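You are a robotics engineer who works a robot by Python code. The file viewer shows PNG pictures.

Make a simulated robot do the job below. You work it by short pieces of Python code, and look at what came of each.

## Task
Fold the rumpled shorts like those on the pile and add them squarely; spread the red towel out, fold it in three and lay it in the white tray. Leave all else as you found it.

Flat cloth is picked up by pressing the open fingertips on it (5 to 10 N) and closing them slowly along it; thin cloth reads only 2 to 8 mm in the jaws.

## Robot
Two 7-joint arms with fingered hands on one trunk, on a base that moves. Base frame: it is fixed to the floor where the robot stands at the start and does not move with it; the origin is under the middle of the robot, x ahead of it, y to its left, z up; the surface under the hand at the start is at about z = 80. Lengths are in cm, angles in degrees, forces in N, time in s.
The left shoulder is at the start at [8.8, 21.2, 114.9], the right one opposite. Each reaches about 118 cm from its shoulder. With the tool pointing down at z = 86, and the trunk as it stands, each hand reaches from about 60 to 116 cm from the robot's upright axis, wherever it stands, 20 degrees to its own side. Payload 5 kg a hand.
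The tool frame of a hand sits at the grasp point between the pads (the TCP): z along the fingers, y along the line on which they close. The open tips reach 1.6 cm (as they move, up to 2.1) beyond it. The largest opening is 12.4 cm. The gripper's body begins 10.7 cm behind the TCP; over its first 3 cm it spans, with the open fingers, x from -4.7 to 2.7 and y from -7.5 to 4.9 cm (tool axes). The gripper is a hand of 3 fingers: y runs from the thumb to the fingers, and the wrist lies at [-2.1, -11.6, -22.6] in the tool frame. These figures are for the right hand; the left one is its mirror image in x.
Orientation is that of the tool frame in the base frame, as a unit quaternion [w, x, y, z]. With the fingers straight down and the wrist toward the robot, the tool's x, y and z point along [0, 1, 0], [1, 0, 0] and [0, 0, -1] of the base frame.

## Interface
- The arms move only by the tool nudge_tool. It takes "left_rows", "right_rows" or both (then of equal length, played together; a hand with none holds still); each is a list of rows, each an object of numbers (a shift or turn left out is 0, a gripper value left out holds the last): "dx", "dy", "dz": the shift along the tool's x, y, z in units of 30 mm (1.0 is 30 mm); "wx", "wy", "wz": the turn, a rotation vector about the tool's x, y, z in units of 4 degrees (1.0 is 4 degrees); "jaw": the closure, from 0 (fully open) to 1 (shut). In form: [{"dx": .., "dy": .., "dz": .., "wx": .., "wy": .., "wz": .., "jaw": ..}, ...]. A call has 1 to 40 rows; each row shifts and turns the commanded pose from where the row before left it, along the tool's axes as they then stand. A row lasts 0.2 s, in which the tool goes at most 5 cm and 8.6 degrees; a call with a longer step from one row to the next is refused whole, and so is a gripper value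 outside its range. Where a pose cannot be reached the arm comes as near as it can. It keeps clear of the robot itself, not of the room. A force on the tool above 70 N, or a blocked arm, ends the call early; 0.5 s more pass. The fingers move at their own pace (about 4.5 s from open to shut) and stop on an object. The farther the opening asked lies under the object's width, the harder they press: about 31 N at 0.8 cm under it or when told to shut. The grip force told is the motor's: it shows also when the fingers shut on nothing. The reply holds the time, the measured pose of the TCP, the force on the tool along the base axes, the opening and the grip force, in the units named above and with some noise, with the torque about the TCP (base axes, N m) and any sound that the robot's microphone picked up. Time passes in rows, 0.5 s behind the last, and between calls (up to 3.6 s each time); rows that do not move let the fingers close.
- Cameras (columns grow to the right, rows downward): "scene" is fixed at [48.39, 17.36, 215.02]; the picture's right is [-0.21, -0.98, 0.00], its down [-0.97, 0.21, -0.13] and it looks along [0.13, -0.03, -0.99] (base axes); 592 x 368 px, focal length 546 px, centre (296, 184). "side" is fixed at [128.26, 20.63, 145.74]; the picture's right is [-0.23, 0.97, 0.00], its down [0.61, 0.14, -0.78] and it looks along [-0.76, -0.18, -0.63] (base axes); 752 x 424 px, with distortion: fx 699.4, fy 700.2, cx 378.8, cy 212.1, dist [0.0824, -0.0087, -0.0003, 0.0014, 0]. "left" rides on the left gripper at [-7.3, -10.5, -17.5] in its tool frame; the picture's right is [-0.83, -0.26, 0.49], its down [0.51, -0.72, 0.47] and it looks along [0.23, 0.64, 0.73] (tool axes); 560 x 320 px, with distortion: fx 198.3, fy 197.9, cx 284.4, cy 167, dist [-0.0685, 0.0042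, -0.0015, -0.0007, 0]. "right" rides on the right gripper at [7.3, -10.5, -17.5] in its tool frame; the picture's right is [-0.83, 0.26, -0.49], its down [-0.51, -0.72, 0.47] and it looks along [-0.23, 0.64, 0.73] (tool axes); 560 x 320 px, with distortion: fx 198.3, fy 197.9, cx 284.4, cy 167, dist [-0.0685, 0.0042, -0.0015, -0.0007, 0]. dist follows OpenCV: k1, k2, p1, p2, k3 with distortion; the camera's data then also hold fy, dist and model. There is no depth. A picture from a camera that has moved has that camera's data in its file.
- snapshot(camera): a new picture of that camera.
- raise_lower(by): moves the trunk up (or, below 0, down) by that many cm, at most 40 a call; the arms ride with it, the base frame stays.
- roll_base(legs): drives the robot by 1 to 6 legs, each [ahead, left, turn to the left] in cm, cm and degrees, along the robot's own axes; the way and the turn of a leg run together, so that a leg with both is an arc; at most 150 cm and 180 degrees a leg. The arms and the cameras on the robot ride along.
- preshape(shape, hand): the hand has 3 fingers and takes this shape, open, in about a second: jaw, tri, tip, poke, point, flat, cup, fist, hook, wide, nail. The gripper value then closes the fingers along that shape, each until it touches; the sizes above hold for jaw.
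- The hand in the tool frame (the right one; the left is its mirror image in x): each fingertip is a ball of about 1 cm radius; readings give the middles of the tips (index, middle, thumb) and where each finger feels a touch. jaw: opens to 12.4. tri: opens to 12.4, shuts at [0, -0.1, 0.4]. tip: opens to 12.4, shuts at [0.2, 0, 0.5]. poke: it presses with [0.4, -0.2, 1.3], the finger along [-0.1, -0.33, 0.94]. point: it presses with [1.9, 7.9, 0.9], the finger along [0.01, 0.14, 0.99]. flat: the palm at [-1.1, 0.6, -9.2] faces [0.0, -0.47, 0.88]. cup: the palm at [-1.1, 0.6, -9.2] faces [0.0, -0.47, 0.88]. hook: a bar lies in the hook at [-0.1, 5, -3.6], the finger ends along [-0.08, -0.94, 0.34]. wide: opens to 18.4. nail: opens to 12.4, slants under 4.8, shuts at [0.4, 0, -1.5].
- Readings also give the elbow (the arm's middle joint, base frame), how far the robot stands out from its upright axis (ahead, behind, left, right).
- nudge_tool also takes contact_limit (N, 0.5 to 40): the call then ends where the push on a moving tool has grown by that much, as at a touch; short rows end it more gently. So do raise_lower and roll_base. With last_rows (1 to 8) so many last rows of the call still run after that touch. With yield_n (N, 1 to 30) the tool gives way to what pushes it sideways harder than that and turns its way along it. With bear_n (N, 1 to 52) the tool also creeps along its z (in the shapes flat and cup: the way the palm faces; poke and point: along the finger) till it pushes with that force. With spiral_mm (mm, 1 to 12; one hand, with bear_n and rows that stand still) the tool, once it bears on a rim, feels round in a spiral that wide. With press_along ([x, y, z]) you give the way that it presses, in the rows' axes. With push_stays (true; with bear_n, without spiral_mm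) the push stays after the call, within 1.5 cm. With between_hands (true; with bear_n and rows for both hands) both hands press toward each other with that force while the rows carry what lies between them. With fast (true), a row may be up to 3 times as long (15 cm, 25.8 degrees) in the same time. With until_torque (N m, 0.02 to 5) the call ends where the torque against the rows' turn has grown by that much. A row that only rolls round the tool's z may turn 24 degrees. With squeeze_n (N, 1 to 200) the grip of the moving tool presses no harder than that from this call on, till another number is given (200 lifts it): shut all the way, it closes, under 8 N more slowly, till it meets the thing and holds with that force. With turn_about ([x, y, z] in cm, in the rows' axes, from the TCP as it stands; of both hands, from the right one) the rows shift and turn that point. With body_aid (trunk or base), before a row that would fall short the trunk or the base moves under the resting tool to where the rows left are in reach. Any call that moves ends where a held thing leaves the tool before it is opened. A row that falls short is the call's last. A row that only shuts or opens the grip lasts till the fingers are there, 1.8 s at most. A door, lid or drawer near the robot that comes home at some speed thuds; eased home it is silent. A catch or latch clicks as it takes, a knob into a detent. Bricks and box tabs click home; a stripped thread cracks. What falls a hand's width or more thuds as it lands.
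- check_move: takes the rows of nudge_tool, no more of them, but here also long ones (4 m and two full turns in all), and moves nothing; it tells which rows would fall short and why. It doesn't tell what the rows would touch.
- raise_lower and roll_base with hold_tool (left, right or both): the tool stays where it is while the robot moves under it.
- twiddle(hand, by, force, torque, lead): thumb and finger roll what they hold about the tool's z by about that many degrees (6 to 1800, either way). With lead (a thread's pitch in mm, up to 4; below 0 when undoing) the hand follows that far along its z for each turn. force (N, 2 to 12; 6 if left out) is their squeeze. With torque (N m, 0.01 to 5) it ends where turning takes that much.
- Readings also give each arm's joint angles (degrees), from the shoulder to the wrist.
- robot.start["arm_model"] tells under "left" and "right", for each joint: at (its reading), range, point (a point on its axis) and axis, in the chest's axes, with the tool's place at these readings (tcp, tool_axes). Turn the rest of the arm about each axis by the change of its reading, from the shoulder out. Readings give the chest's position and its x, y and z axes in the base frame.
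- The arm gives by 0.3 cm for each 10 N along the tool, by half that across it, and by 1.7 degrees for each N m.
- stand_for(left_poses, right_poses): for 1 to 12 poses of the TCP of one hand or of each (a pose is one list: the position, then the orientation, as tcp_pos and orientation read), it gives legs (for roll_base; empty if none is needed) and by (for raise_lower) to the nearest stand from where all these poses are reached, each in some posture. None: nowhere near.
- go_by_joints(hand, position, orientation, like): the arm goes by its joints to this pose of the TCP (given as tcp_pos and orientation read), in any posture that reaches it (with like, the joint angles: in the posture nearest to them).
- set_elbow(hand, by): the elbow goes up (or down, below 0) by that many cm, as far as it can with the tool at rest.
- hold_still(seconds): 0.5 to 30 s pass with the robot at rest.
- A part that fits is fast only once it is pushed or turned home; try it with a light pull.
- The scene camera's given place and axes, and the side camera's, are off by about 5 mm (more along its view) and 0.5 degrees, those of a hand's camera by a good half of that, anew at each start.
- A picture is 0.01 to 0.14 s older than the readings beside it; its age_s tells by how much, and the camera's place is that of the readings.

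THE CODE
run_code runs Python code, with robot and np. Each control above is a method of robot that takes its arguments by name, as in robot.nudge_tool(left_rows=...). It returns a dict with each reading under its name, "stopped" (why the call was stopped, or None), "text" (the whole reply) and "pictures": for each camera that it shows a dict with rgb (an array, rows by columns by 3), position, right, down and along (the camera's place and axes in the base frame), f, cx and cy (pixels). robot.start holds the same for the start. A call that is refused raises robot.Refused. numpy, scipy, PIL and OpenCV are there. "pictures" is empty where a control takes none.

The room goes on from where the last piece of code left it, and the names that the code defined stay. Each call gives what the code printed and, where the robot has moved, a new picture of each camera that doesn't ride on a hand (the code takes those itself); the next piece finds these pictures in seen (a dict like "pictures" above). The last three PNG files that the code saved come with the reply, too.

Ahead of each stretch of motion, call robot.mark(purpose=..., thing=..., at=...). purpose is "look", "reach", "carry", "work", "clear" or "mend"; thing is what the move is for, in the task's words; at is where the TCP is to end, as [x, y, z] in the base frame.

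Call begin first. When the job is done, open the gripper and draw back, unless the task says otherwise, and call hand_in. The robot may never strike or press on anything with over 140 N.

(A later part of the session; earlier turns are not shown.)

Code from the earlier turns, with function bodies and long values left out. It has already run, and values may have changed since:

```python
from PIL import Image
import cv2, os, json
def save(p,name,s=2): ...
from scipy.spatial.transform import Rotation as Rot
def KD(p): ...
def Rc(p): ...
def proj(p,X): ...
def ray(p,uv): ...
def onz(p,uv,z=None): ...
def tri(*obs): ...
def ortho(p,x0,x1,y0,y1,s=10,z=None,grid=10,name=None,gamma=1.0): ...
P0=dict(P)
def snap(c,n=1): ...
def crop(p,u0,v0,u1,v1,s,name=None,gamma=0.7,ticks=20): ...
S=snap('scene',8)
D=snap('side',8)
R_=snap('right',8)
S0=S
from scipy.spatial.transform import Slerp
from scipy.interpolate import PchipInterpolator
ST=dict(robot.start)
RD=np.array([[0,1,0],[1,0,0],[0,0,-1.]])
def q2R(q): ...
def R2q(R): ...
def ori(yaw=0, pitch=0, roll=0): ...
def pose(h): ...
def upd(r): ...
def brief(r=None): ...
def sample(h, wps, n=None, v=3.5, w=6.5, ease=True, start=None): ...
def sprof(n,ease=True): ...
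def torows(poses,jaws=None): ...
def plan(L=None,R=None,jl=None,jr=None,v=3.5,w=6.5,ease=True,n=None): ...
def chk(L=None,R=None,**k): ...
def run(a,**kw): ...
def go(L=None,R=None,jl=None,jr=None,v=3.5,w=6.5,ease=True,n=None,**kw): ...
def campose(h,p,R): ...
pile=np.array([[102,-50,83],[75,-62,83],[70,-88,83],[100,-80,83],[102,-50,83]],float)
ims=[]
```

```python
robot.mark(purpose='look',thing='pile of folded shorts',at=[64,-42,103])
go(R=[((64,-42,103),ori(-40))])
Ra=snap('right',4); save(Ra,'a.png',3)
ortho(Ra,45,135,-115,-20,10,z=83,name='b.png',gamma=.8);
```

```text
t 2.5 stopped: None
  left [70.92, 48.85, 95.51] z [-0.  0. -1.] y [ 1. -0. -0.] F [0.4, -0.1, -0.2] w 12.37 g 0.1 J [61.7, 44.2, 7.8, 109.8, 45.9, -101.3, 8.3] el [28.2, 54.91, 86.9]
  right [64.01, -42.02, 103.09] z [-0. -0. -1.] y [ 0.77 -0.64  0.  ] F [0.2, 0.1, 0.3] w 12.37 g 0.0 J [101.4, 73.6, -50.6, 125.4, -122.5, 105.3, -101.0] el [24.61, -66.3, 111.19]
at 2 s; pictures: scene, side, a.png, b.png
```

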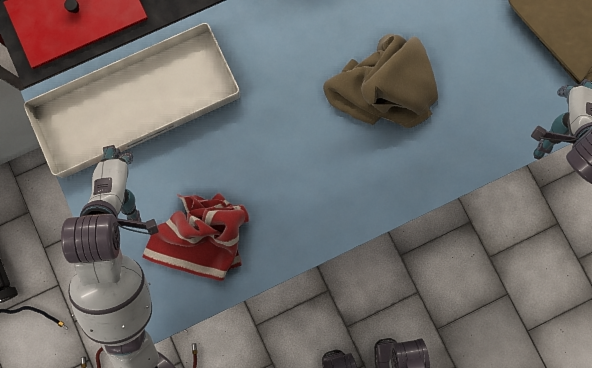

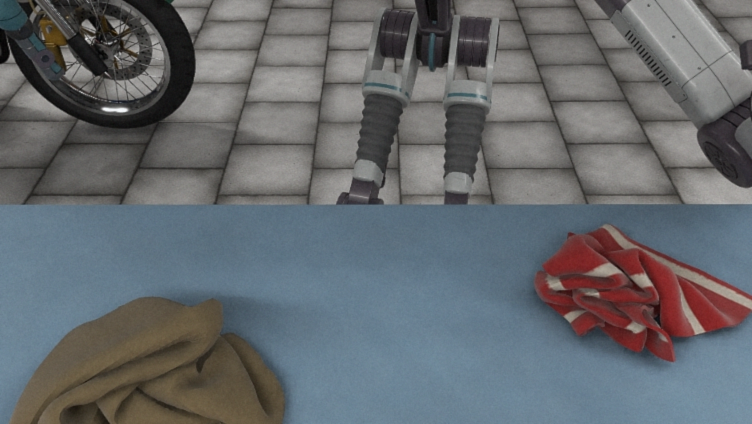

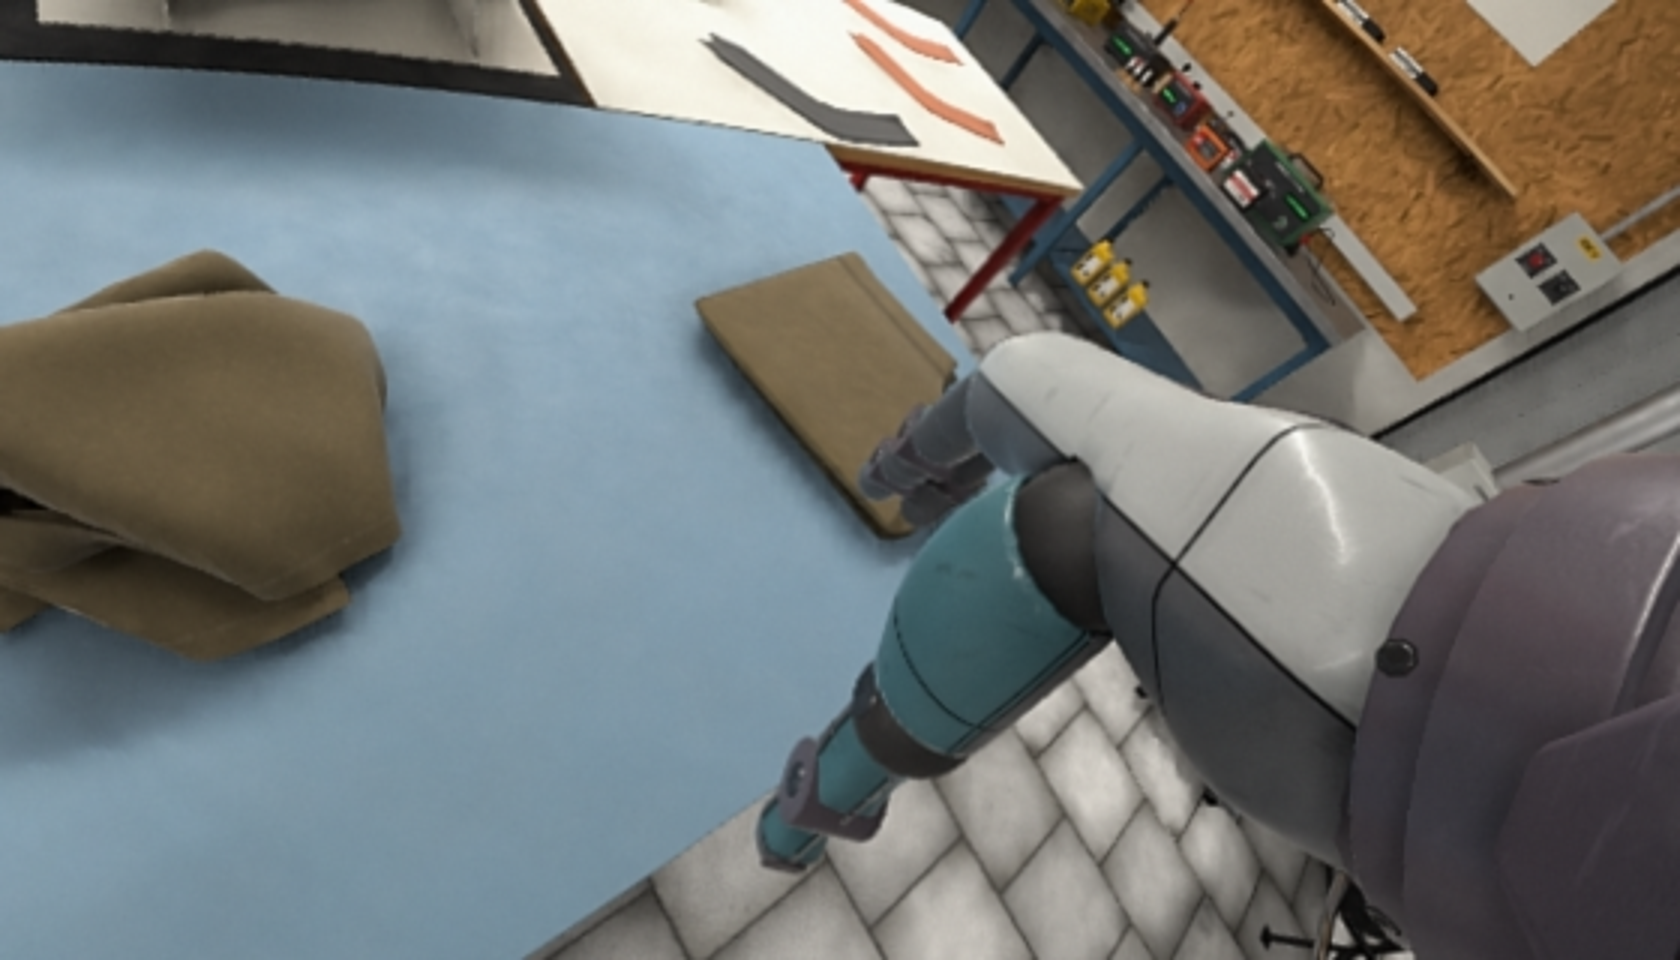

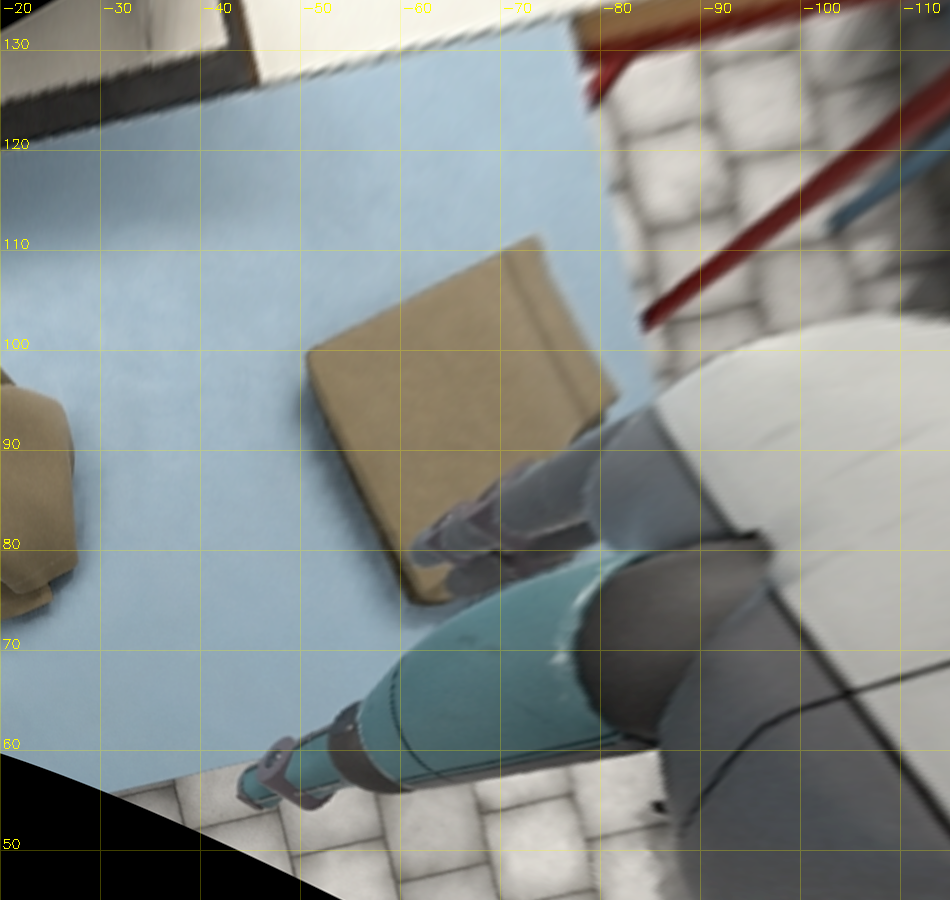

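```python
robot.mark(purpose='look',thing='pile of folded shorts',at=[72,-74,98])
chk(R=[((72,-74,98),ori(-45))])
go(R=[((72,-74,98),ori(-45))])
Rb=snap('right',6); save(Rb,'a.png',3)
ortho(Rb,62,122,-100,-40,16,z=83,name='b.png',gamma=.8,grid=5);
```

```text
every row is in reach
right fingertips at the last pose, as now bent (base frame): [[77.6, -78.4, 97.5], [75.9, -80.2, 97.4], [66.8, -68.9, 97.7]]
t 5.5 stopped: None
  left [70.91, 48.84, 95.52] z [-0.  0. -1.] y [ 1. -0. -0.] F [0.6, 0.1, -0.1] w 12.37 g 0.0 J [61.9, 44.3, 7.8, 109.9, 45.9, -101.5, 8.3] el [28.3, 54.9, 86.79]
  right [71.93, -74.01, 97.88] z [-0. -0. -1.] y [ 0.71 -0.71 -0.  ] F [-0.2, 0.0, 0.7] w 12.37 g 0.1 J [97.0, 81.4, -53.1, 88.6, -122.6, 77.3, -128.8] el [18.71, -68.01, 112.28]
at 5 s; pictures: scene, side, a.png, b.png
```

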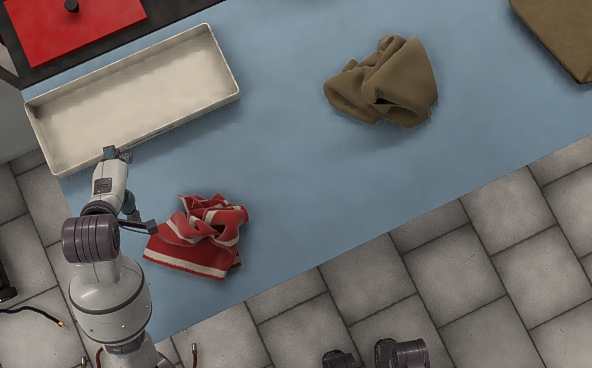

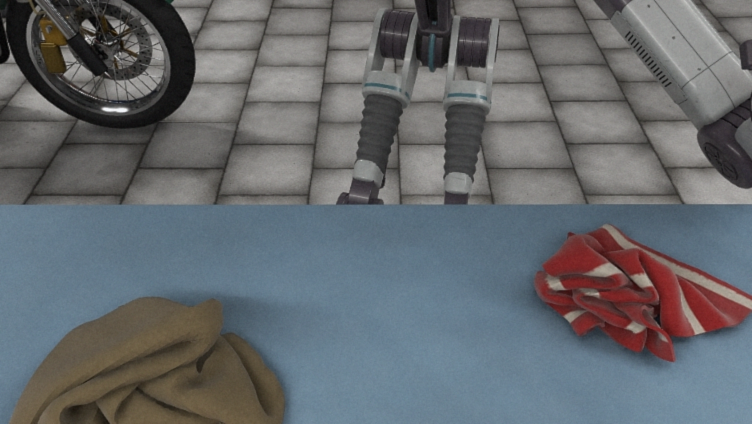

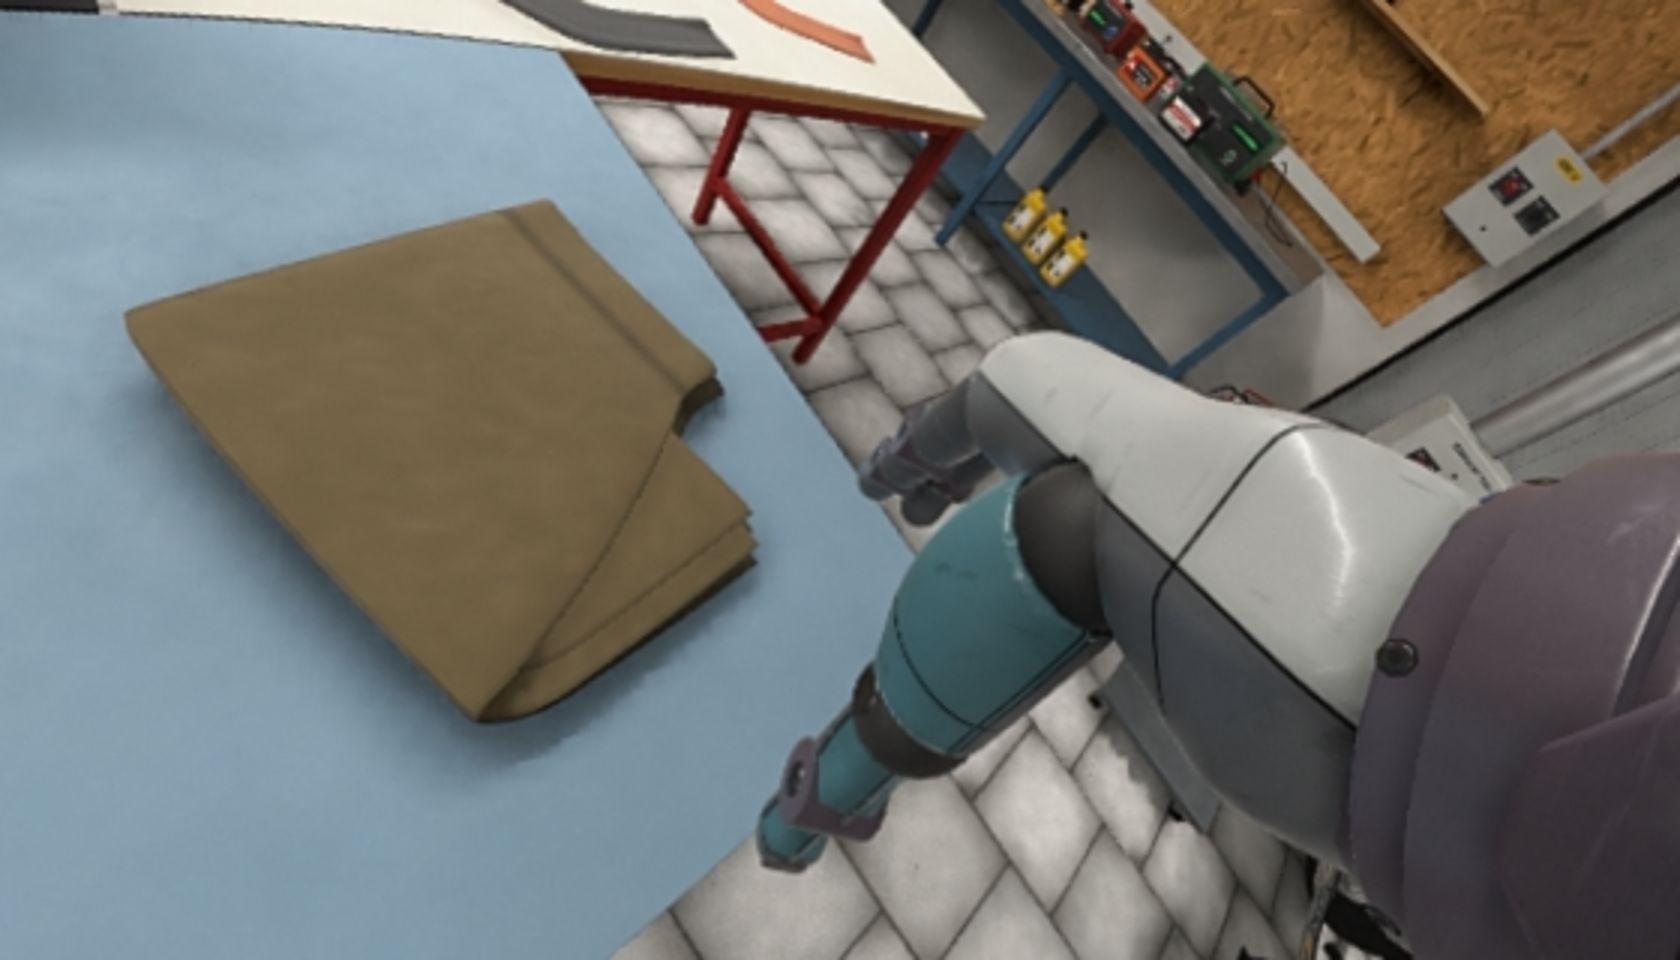

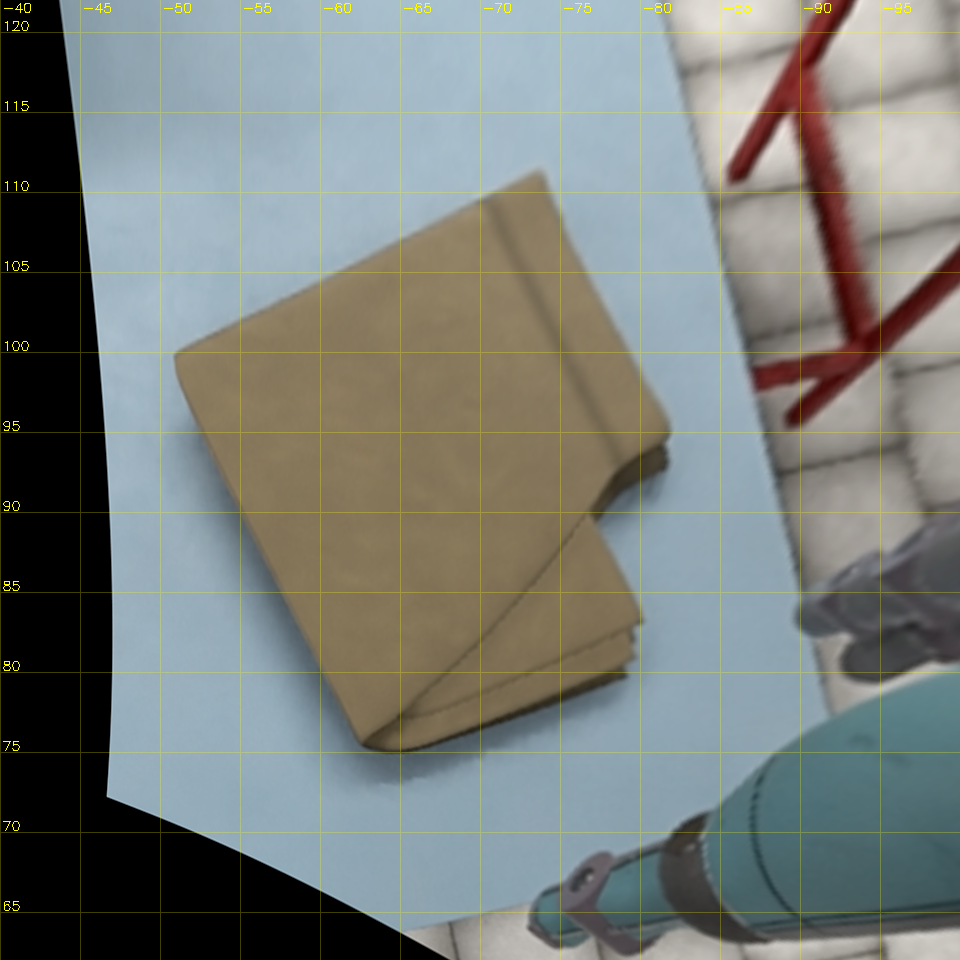

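```python
crop(Rb,140,100,270,250,9,'a.png',gamma=.6)
crop(Ra,220,70,330,190,9,'b.png',gamma=.6)
crop(Ra,0,70,150,230,7,'c.png',gamma=.6)
print(tri((Ra,(697/3-.33,299/3-.33)),(Rb,(125/3-.33,314/3-.33))))
print(tri((Ra,(855/3-.33,252/3-.33)),(Rb,(549/3-.33,200/3-.33))))
print(tri((Ra,(955/3-.33,368/3-.33)),(Rb,(716/3-.33,371/3-.33))))
print(tri((S0,(578,81)),(Rb,(480/3-.33,716/3-.33))))
```

```text
(array([ 99.79525162, -50.89037731,  83.06207193]), [np.float64(0.12104343299751293), np.float64(0.12104343299752615)])
(array([111.88040661, -73.99266838,  82.54754338]), [np.float64(0.04102355845585407), np.float64(0.04102355845584179)])
(array([ 95.29211191, -82.37192474,  82.13596407]), [np.float64(0.0807651127020077), np.float64(0.08076511270202472)])
(array([ 76.51725595, -62.9619282 ,  79.13849742]), [np.float64(0.2034110577042137), np.float64(0.20341105770422355)])
at 5 s; pictures: a.png, b.png, c.png
```

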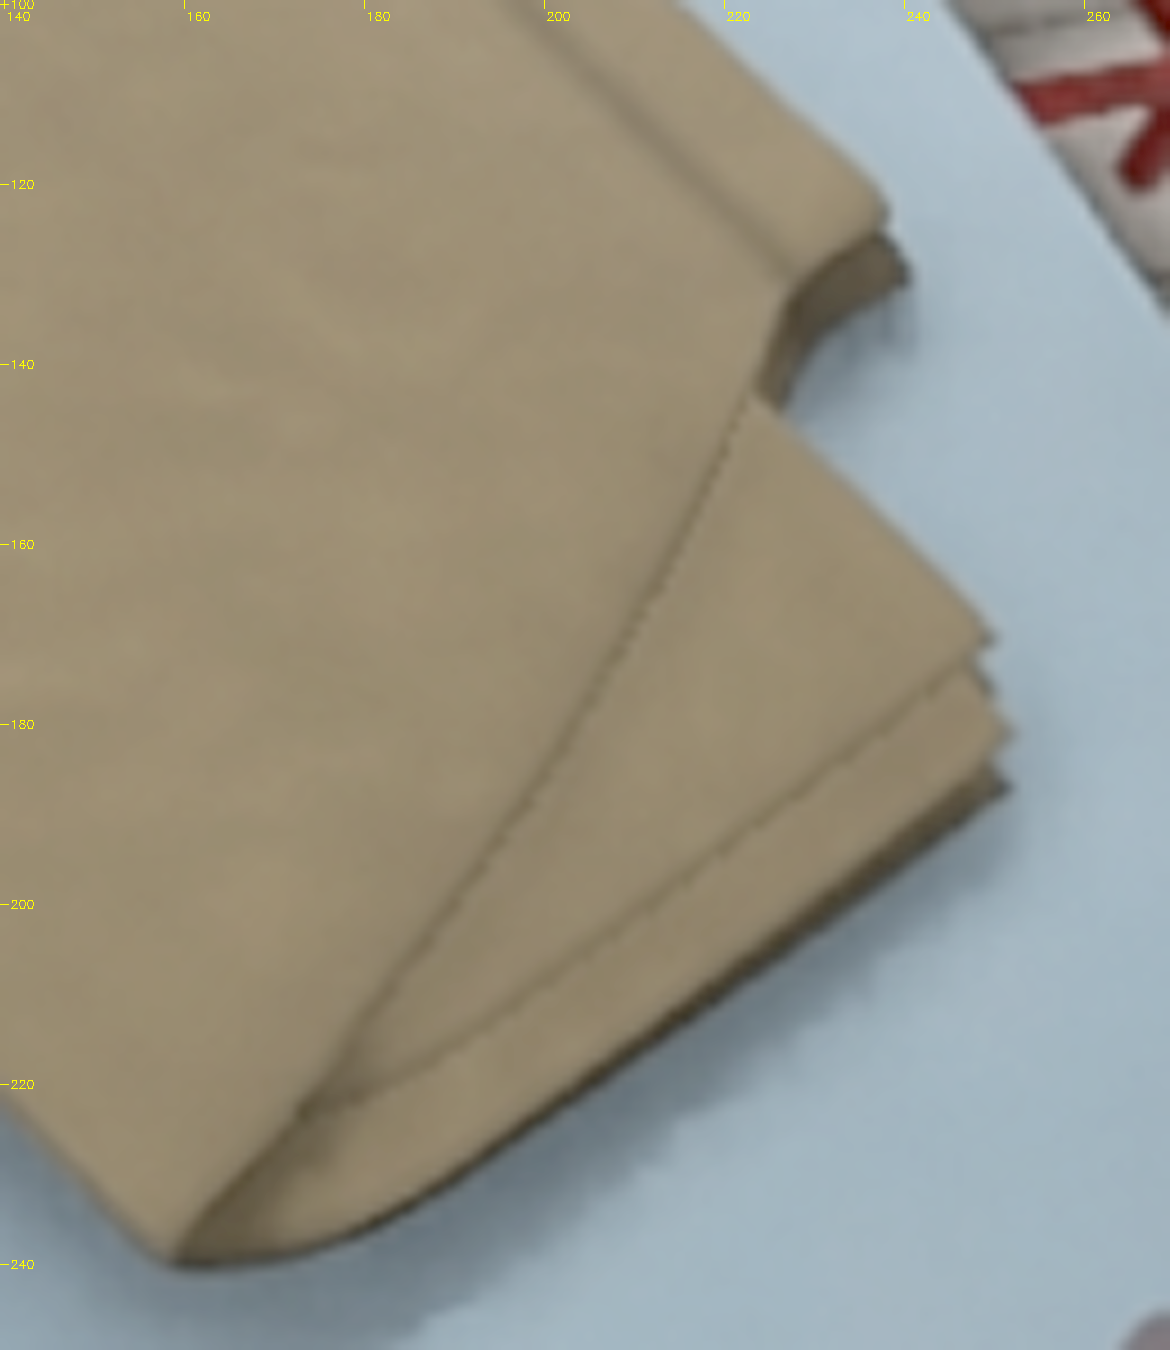

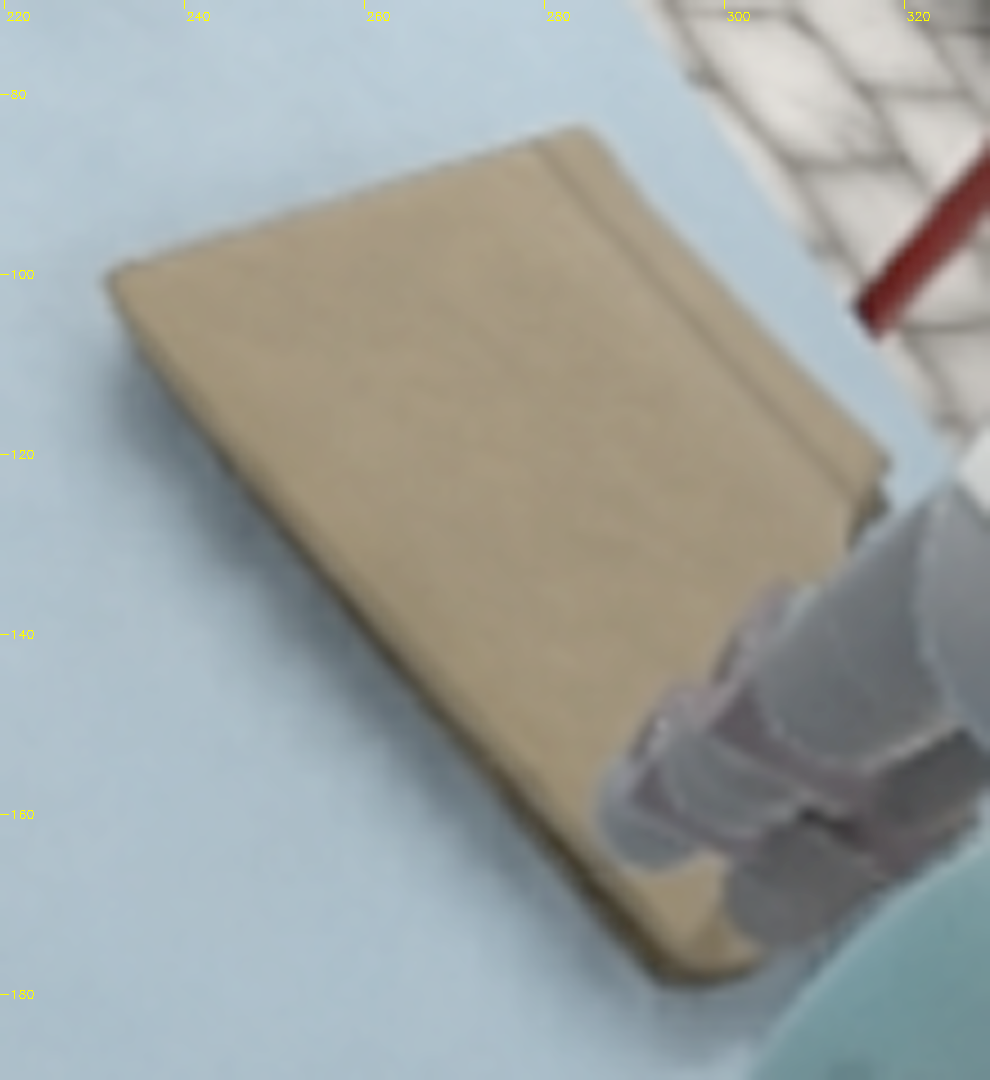

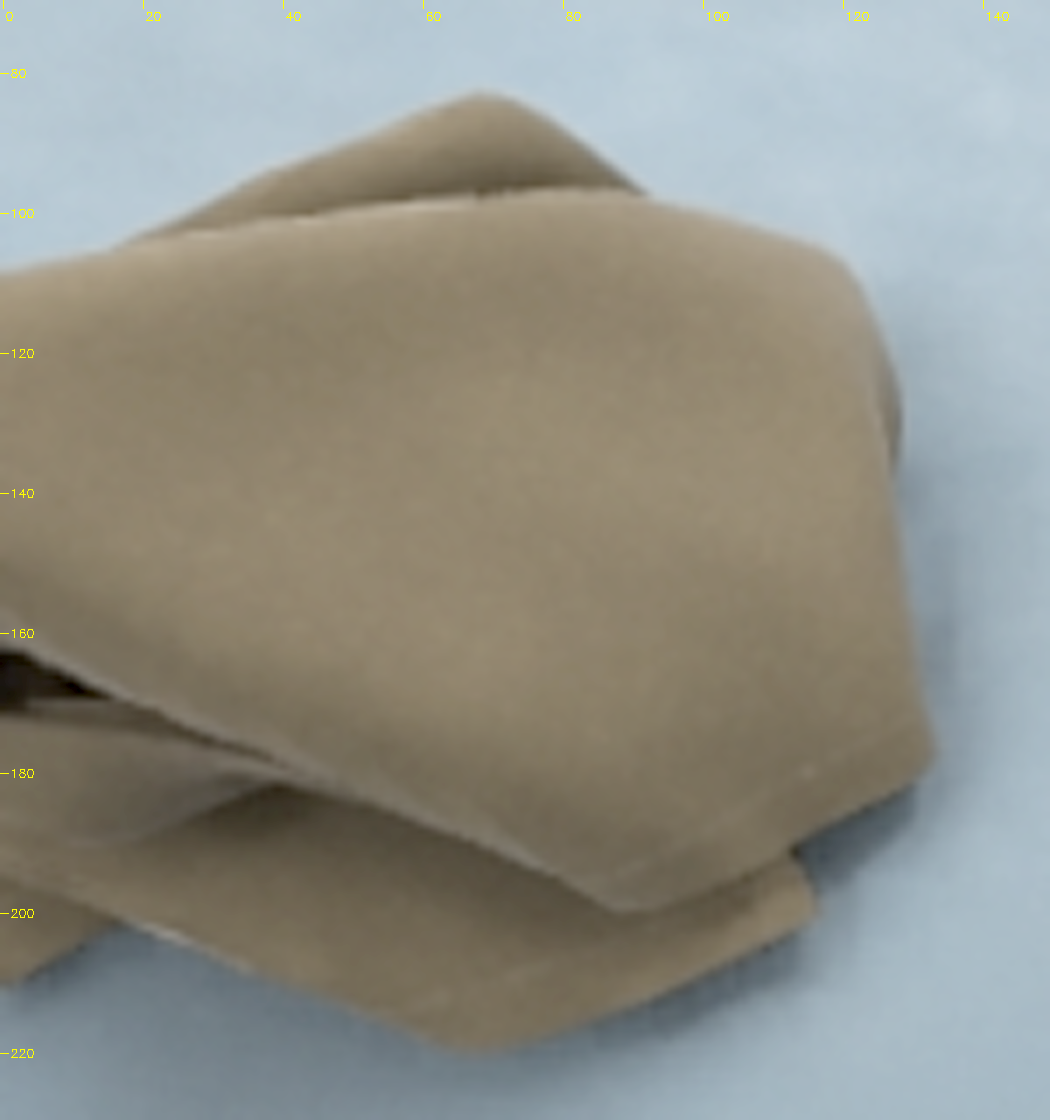

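```python
from scipy.optimize import least_squares
AM=robot.start['arm_model']
def fk(h,q,chest=None):
    m=AM[h]; cp=np.array(ST['chest position']) if chest is None else chest[0]; CA=np.array(ST['chest axes']).T if chest is None else chest[1]
    R=np.eye(3);t=np.zeros(3);pts=[]
    for i in range(7):
        a=np.array(m['axis'][i]);a=a/np.linalg.norm(a);pt=np.array(m['point'][i])
        pts.append(R@pt+t)
        Ri=Rot.from_rotvec(a*np.radians(q[i]-m['at'][i])).as_matrix()
        t=R@(pt-Ri@pt)+t; R=R@Ri
    tcp=R@np.array(m['tcp'])+t; TA=R@np.array(m['tool_axes']).T
    return cp+CA@tcp, CA@TA, np.array([cp+CA@p for p in pts])
for h in ['left','right']:
    p,R,pts=fk(h,ST[h+'_joint angles']); print(h,p.round(1),ST[h+'_tcp_pos'],R.round(2).tolist(),pts.round(1).tolist())
def ik(h,p,R,q0,wreg=0.02,elz=None,chest=None):
    lo,hi=np.array(AM[h]['range']).T; q0=np.clip(np.array(q0,float),lo+1,hi-1)
    def f(q):
        pp,RR,pts=fk(h,q,chest); e=[(pp-p)*3,np.degrees(Rot.from_matrix(R.T@RR).as_rotvec()),wreg*(q-q0)]
        if elz is not None: e.append([(pts[3][2]-elz)*.3])
        return np.concatenate(e)
    s=least_squares(f,q0,bounds=(lo,hi)); pp,RR,pts=fk(h,s.x,chest)
    return s.x.round(0),round(float(np.linalg.norm(pp-p)),2),round(float(np.degrees(Rot.from_matrix(R.T@RR).magnitude())),1),pts[3].round(0)
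ql=ST['left_joint angles']; qr=robot.start['right_joint angles']
for p,yaw in [((75,15,100),-20),((80,0,81),-30),((80,0,81),-70),((80,0,81),0),((65,10,81),0),((100,0,81),0),((80,0,130),-30),((65,45,81),0)]:
    print(p,yaw,'L now',ik('left',np.array(p),ori(yaw),ql),'L hi',ik('left',np.array(p),ori(yaw),qr))
```

```text
left [70.9 48.8 95.5] [70.91, 48.84, 95.52] [[0.0, 1.0, -0.0], [1.0, -0.0, 0.0], [0.0, -0.0, -1.0]] [[8.8, 12.8, 114.8], [8.8, 21.2, 114.8], [13.7, 31.2, 105.8], [28.3, 54.9, 86.8], [39.7, 55.3, 95.9], [59.4, 50.9, 118.1], [62.7, 50.9, 113.7]]
right [ 71.9 -74.1  97.9] [71.93, -74.01, 97.88] [[0.71, 0.7, -0.0], [0.7, -0.71, 0.0], [-0.0, -0.0, -1.0]] [[8.8, -12.8, 114.8], [8.8, -21.2, 114.8], [10.7, -35.4, 113.8], [18.7, -68.1, 112.3], [32.9, -70.3, 114.8], [62.2, -67.4, 120.5], [64.6, -69.8, 116.1]]
(75, 15, 100) -20 L now (array([  81.,   22.,  -18.,  113.,   39., -111.,   15.]), 0.0, 0.0, array([44., 38., 87.])) L hi (array([  99.,   46.,  -49.,  113., -120.,   88., -145.]), 0.0, 0.0, array([ 42.,  53., 103.]))
(80, 0, 81) -30 L now (array([ 71.,  11., -28., 100.,  28., -90.,   6.]), 0.0, 0.0, array([40., 29., 80.])) L hi (array([  93.,   32.,  -63.,  100., -132.,   71., -149.]), 0.01, 0.0, array([46., 43., 95.]))
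(80, 0, 81) -70 L now (array([ 76.,  11., -25.,  89.,  52., -93., -34.]), 0.0, 0.0, array([43., 29., 82.])) L hi (array([ 141.,   28., -131.,   98.,  -91.,   18., -172.]), 1.04, 11.0, array([ 51.,  41., 126.]))
(80, 0, 81) 0 L now (array([ 70.,   8., -31., 102.,   7., -98.,  33.]), 0.0, 0.0, array([40., 26., 79.])) L hi (array([  95.,   28.,  -67.,  102., -147.,   87., -116.]), 0.0, 0.0, array([48., 41., 95.]))
(65, 10, 81) 0 L now (array([  56.,   19.,  -26.,  128.,   11., -107.,   33.]), 0.0, 0.0, array([30., 35., 74.])) L hi (array([  86.,   45.,  -64.,  128., -147.,   92., -111.]), 0.0, 0.0, array([38., 53., 94.]))
(100, 0, 81) 0 L now (array([ 88.,  -0., -27.,  62.,   8., -78.,  25.]), 0.01, 0.0, array([50., 19., 90.])) L hi (array([ 103.,   14.,  -66.,   62., -142.,   69., -134.]), 0.01, 0.0, array([ 54.,  29., 100.]))
(80, 0, 130) -30 L now (array([ 120.,    8.,  -28.,   82.,   50., -115.,   16.]), 0.01, 0.0, array([ 56.,  26., 115.])) L hi (array([ 128.,   19.,  -47.,   82., -111.,  102., -156.]), 0.01, 0.0, array([ 54.,  34., 121.]))
(65, 45, 81) 0 L now (array([ 41.,  38.,  13., 119.,  39., -92.,   8.]), 0.0, 0.0, array([17., 51., 78.])) L hi (array([  82.,   85.,  -62.,  119., -125.,   52., -135.]), 0.01, 0.0, array([ 15.,  69., 111.]))
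at 5 s; pictures: none, as the robot has not moved
```

```python
robot.mark(purpose='reach',thing='rumpled shorts',at=[79,-31,97])
go(R=[((79,-31,97),ori(0))])
robot.mark(purpose='reach',thing='rumpled shorts',at=[80,11,98])
q,e1,e2,el=ik('left',np.array([80,11,98.]),ori(-10),[99,46,-55,113,60,-88,35],elz=106); print(q,e1,e2,el)
r=upd(robot.go_by_joints(hand='left',position=[80,11,98],orientation=R2q(ori(-10)),like=[float(x) for x in q])); print(r['text'])
Rc_=snap('right',6); Lc=snap('left',6)
crop(Rc_,0,40,300,300,5,'a.png',gamma=.65);crop(Lc,260,40,560,300,5,'b.png',gamma=.65);
```

```text
t 9.0 stopped: None
  left [70.91, 48.83, 95.54] z [-0.  0. -1.] y [ 1. -0. -0.] F [0.4, -0.2, 0.4] w 12.37 g 0.0 J [61.9, 44.3, 7.8, 109.9, 45.9, -101.5, 8.3] el [28.2, 54.9, 86.89]
  right [78.98, -31.02, 97.15] z [ 0. -0. -1.] y [1. 0. 0.] F [-0.5, -0.3, 0.3] w 12.37 g 0.1 J [101.9, 58.7, -56.7, 107.9, -121.7, 80.5, -136.8] el [34.99, -60.49, 106.82]
[107.  41. -62. 107.  55. -86.  48.] 0.0 0.0 [ 46.  50. 106.]
time_s: 12.2
left_tcp_pos: [80.02, 11.02, 98.0]
left_orientation: [0.0, 0.766, 0.643, -0.001]
left_wrist_force: [0.6, 0.0, 0.2]
left_ft_torque: [-0.01, 0.1, -0.02]
left_width: 12.37
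left_gripper_force: 0.0
left_shape: jaw
left_fingertips: [[-0.99, 7.08, 0.41], [1.59, 7.09, 0.59], [0.01, -7.17, 0.2]]
left_joint angles: [105.0, 40.1, -59.4, 106.6, 53.6, -86.7, 46.6]
left_elbow: [45.99, 49.6, 104.79]
right_tcp_pos: [78.99, -31.03, 97.15]
right_orientation: [0.001, 0.707, 0.707, -0.001]
right_wrist_force: [-0.3, -0.2, 0.5]
right_ft_torque: [0.02, -0.02, 0.01]
right_width: 12.37
right_gripper_force: 0.1
right_shape: jaw
right_fingertips: [[0.88, 7.16, 0.42], [-1.63, 7.22, 0.56], [0.03, -7.22, 0.16]]
right_joint angles: [101.8, 58.7, -56.8, 107.9, -121.8, 80.3, -136.7]
right_elbow: [35.0, -60.5, 106.9]
trunk travel left (down, up): [-34.1, 22.2]
robot x, y, heading: [-0.4, 0.11, -0.0]
stands out: [90.0, 29.0, 59.0, 70.0]
chest position: [7.07, 0.0, 116.05]
chest axes: [[0.8391, 0.0, -0.544], [0.0, 1.0, 0.0], [0.544, 0.0, 0.8391]]
at 12 s; pictures: scene, side, a.png, b.png
```

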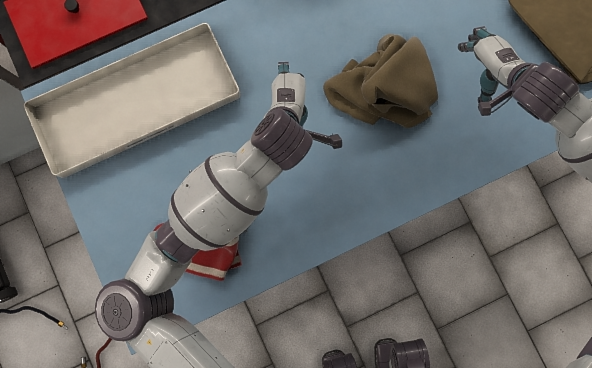

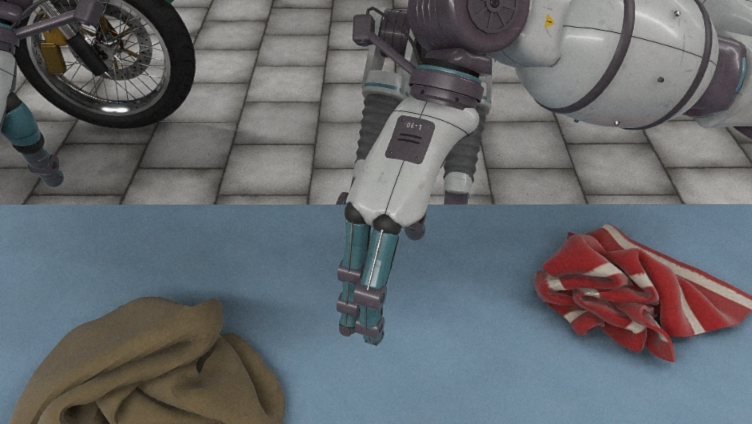

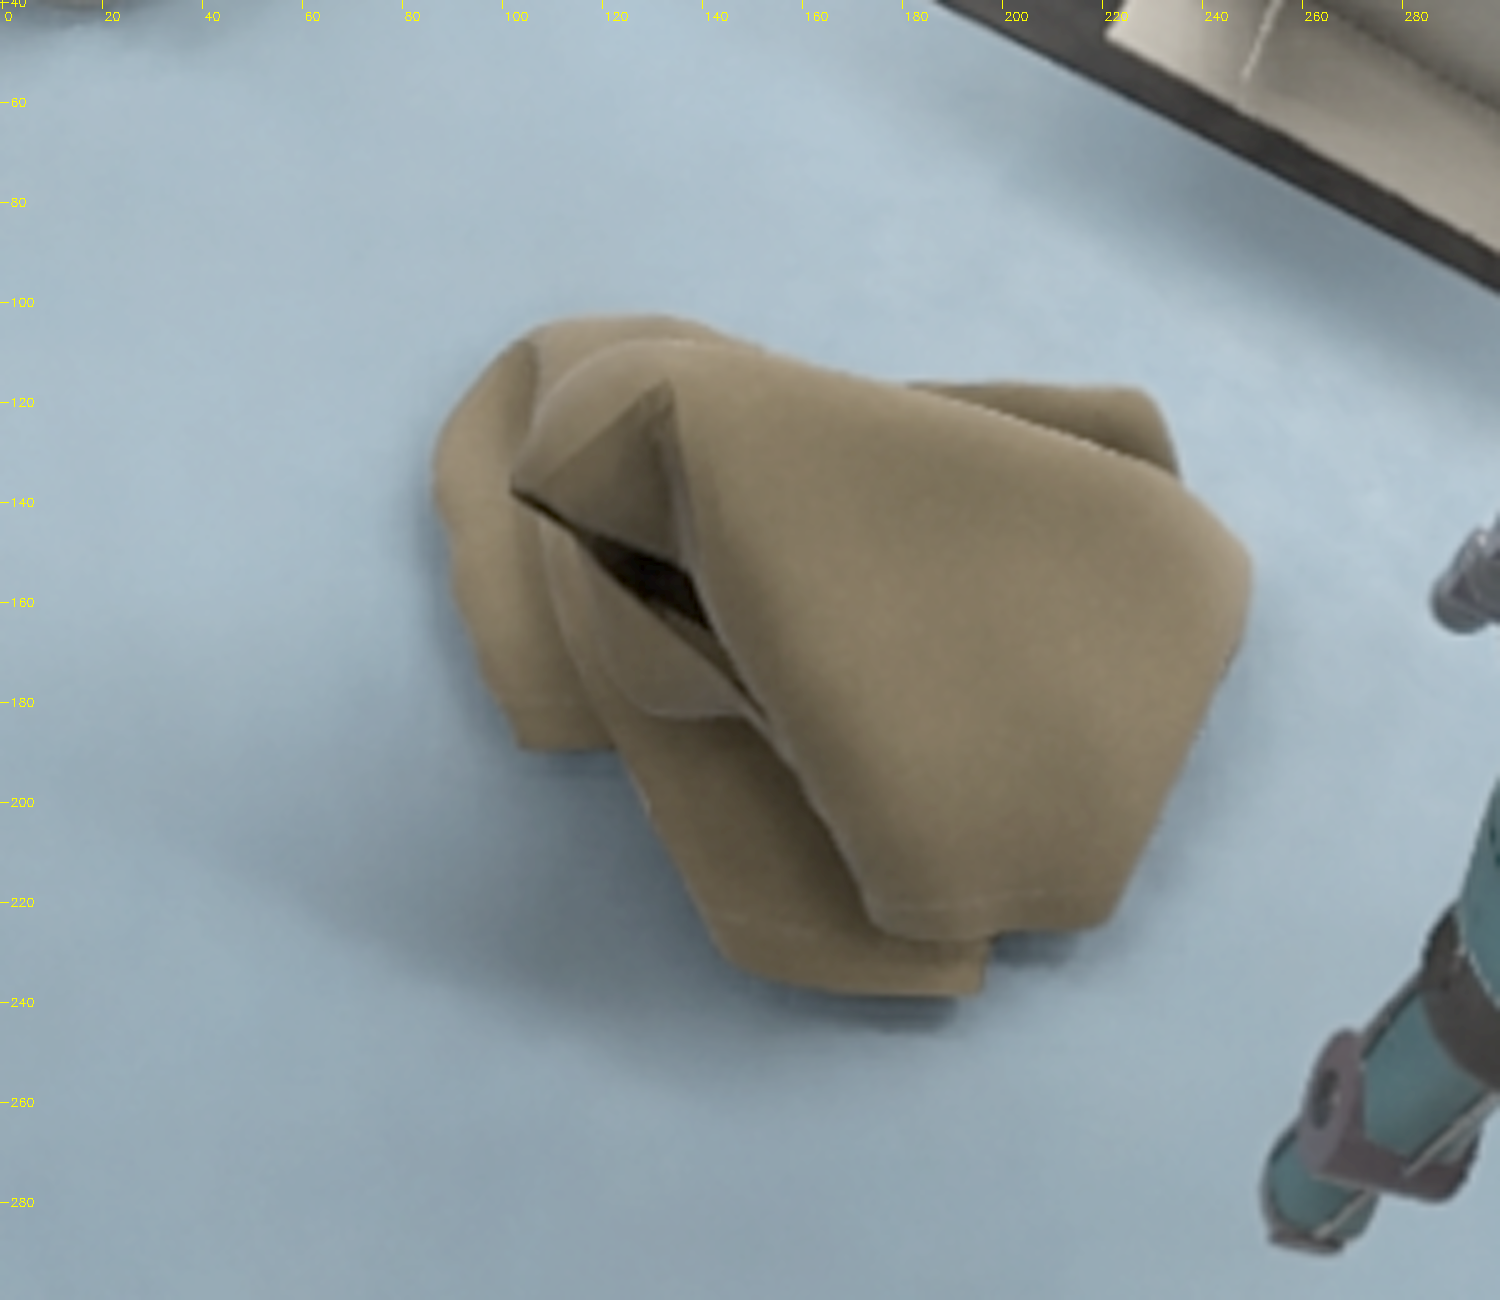

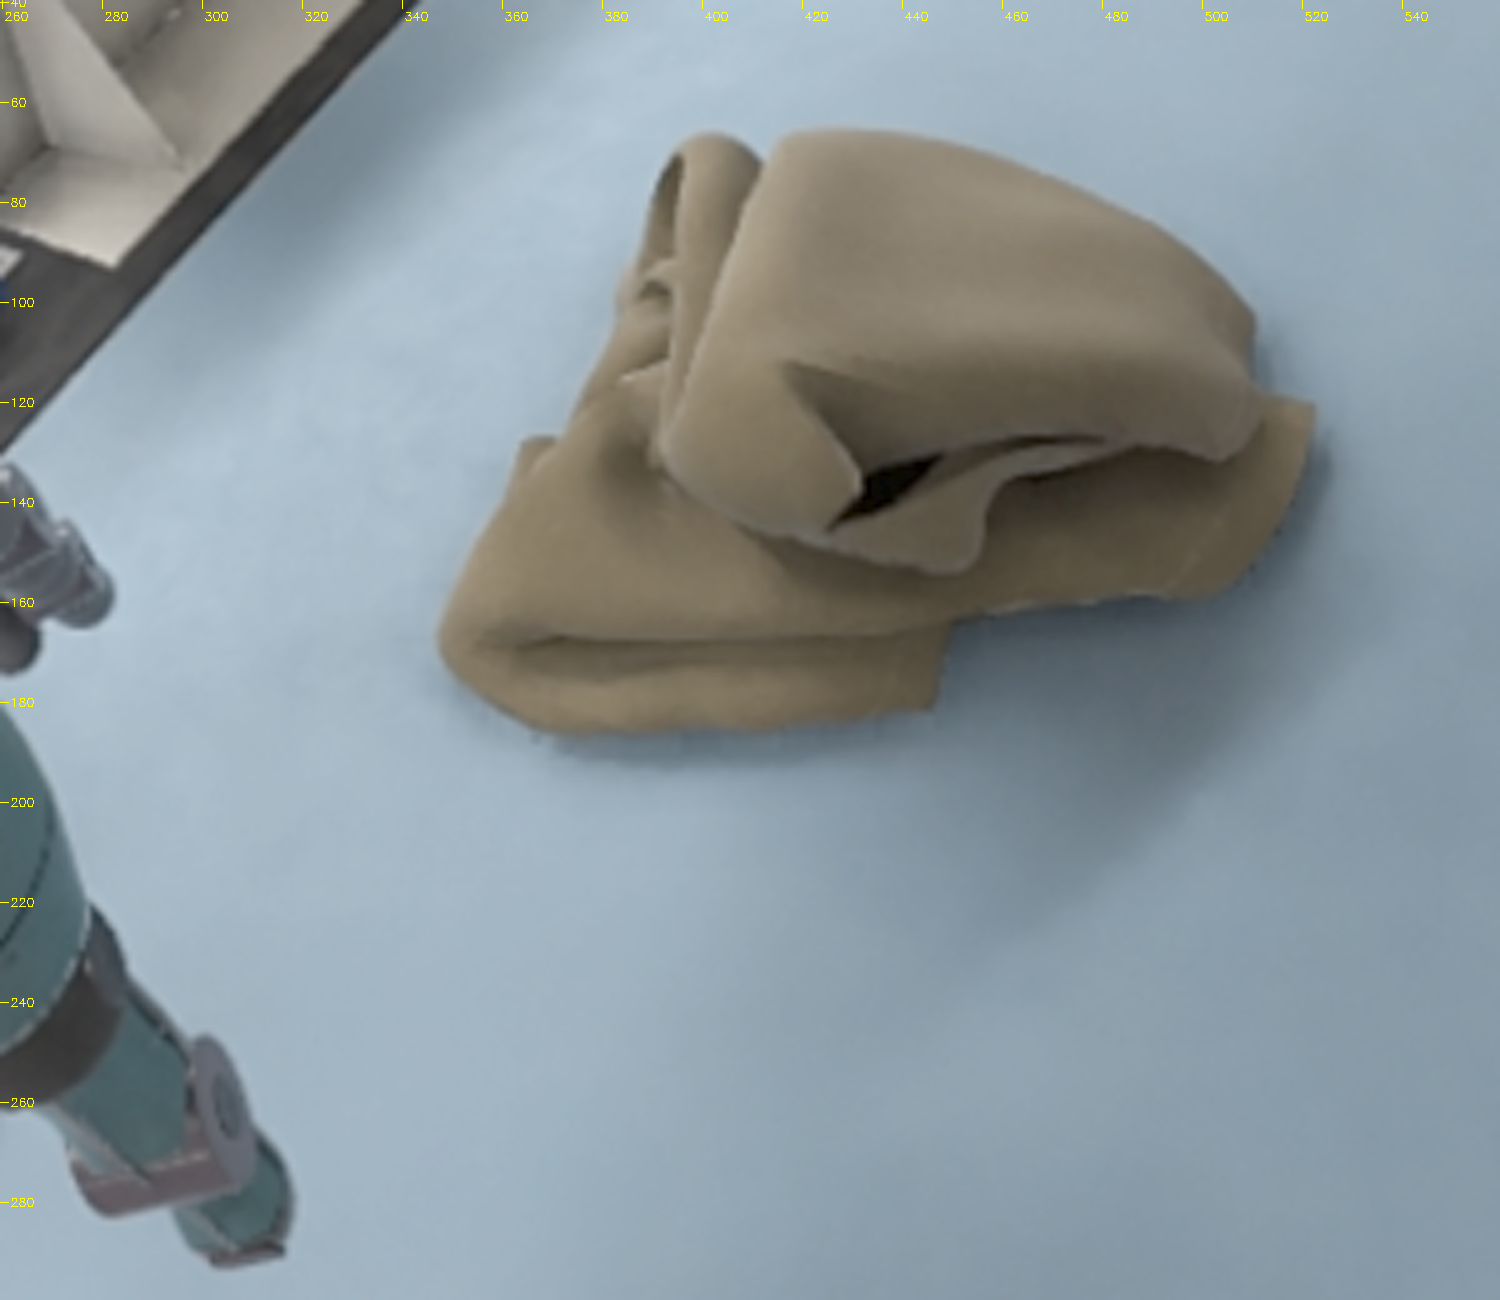

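```python
def T(*o):
    X,res=tri(*o); return X.round(1),np.round(res,2)
print('B1',T((Rc_,(195,238)),(Lc,(522,121))),T((Rc_,(195,238)),(Lc,(522,121)),(S0,(431,113)),(Ra,(117,199))))
print('B2',T((Rc_,(103,189)),(Lc,(446,181))),T((Rc_,(103,189)),(Lc,(446,181)),(S0,(372,124))))
print('Aleft',T((Rc_,(176,226)),(Lc,(505,131))),T((Rc_,(176,226)),(Ra,(88,199))))
print('Aright',T((Rc_,(221,224)),(Lc,(510,106))),T((Rc_,(221,224)),(Ra,(133,178))))
print('notch',T((Rc_,(133,116)),(Lc,(417,112))),T((Rc_,(133,116)),(Lc,(417,112)),(S0,(375,85))))
print('Bfold',T((Rc_,(146,232)),(Lc,(502,159))))
print('Afar',T((Rc_,(249,152)),(Ra,(120,108))))
crop(Lc,340,130,470,200,11,'a.png',gamma=.6);crop(Rc_,80,150,240,250,9,'b.png',gamma=.6);
ortho(S0,65,110,-35,10,22,z=83,grid=5,name='c.png',gamma=.7);
```

```text
B1 (array([ 76.3, -24.7,  80.1]), array([0.01, 0.01])) (array([ 76.4, -24.6,  79.6]), array([0.1 , 0.39, 0.81, 0.4 ]))
B2 (array([76.7, -9.4, 79.7]), array([0.04, 0.04])) (array([76.8, -9.1, 79.3]), array([0.18, 0.45, 0.58]))
Aleft (array([ 76.6, -21.3,  80.6]), array([0.06, 0.06])) (array([ 76.3, -21.4,  81.8]), array([0.01, 0.01]))
Aright (array([ 80. , -27.5,  79. ]), array([0.41, 0.41])) (array([ 80.5, -27.5,  79.1]), array([0.09, 0.09]))
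notch (array([ 83.3, -10.1,  90.9]), array([0.06, 0.06])) (array([83.4, -9.8, 90.7]), array([0.25, 0.44, 0.6 ]))
Bfold (array([ 74.2, -18. ,  79. ]), array([0.04, 0.04]))
Afar (array([ 98.8, -25.7,  78. ]), array([0.07, 0.07]))
at 12 s; pictures: a.png, b.png, c.png
```

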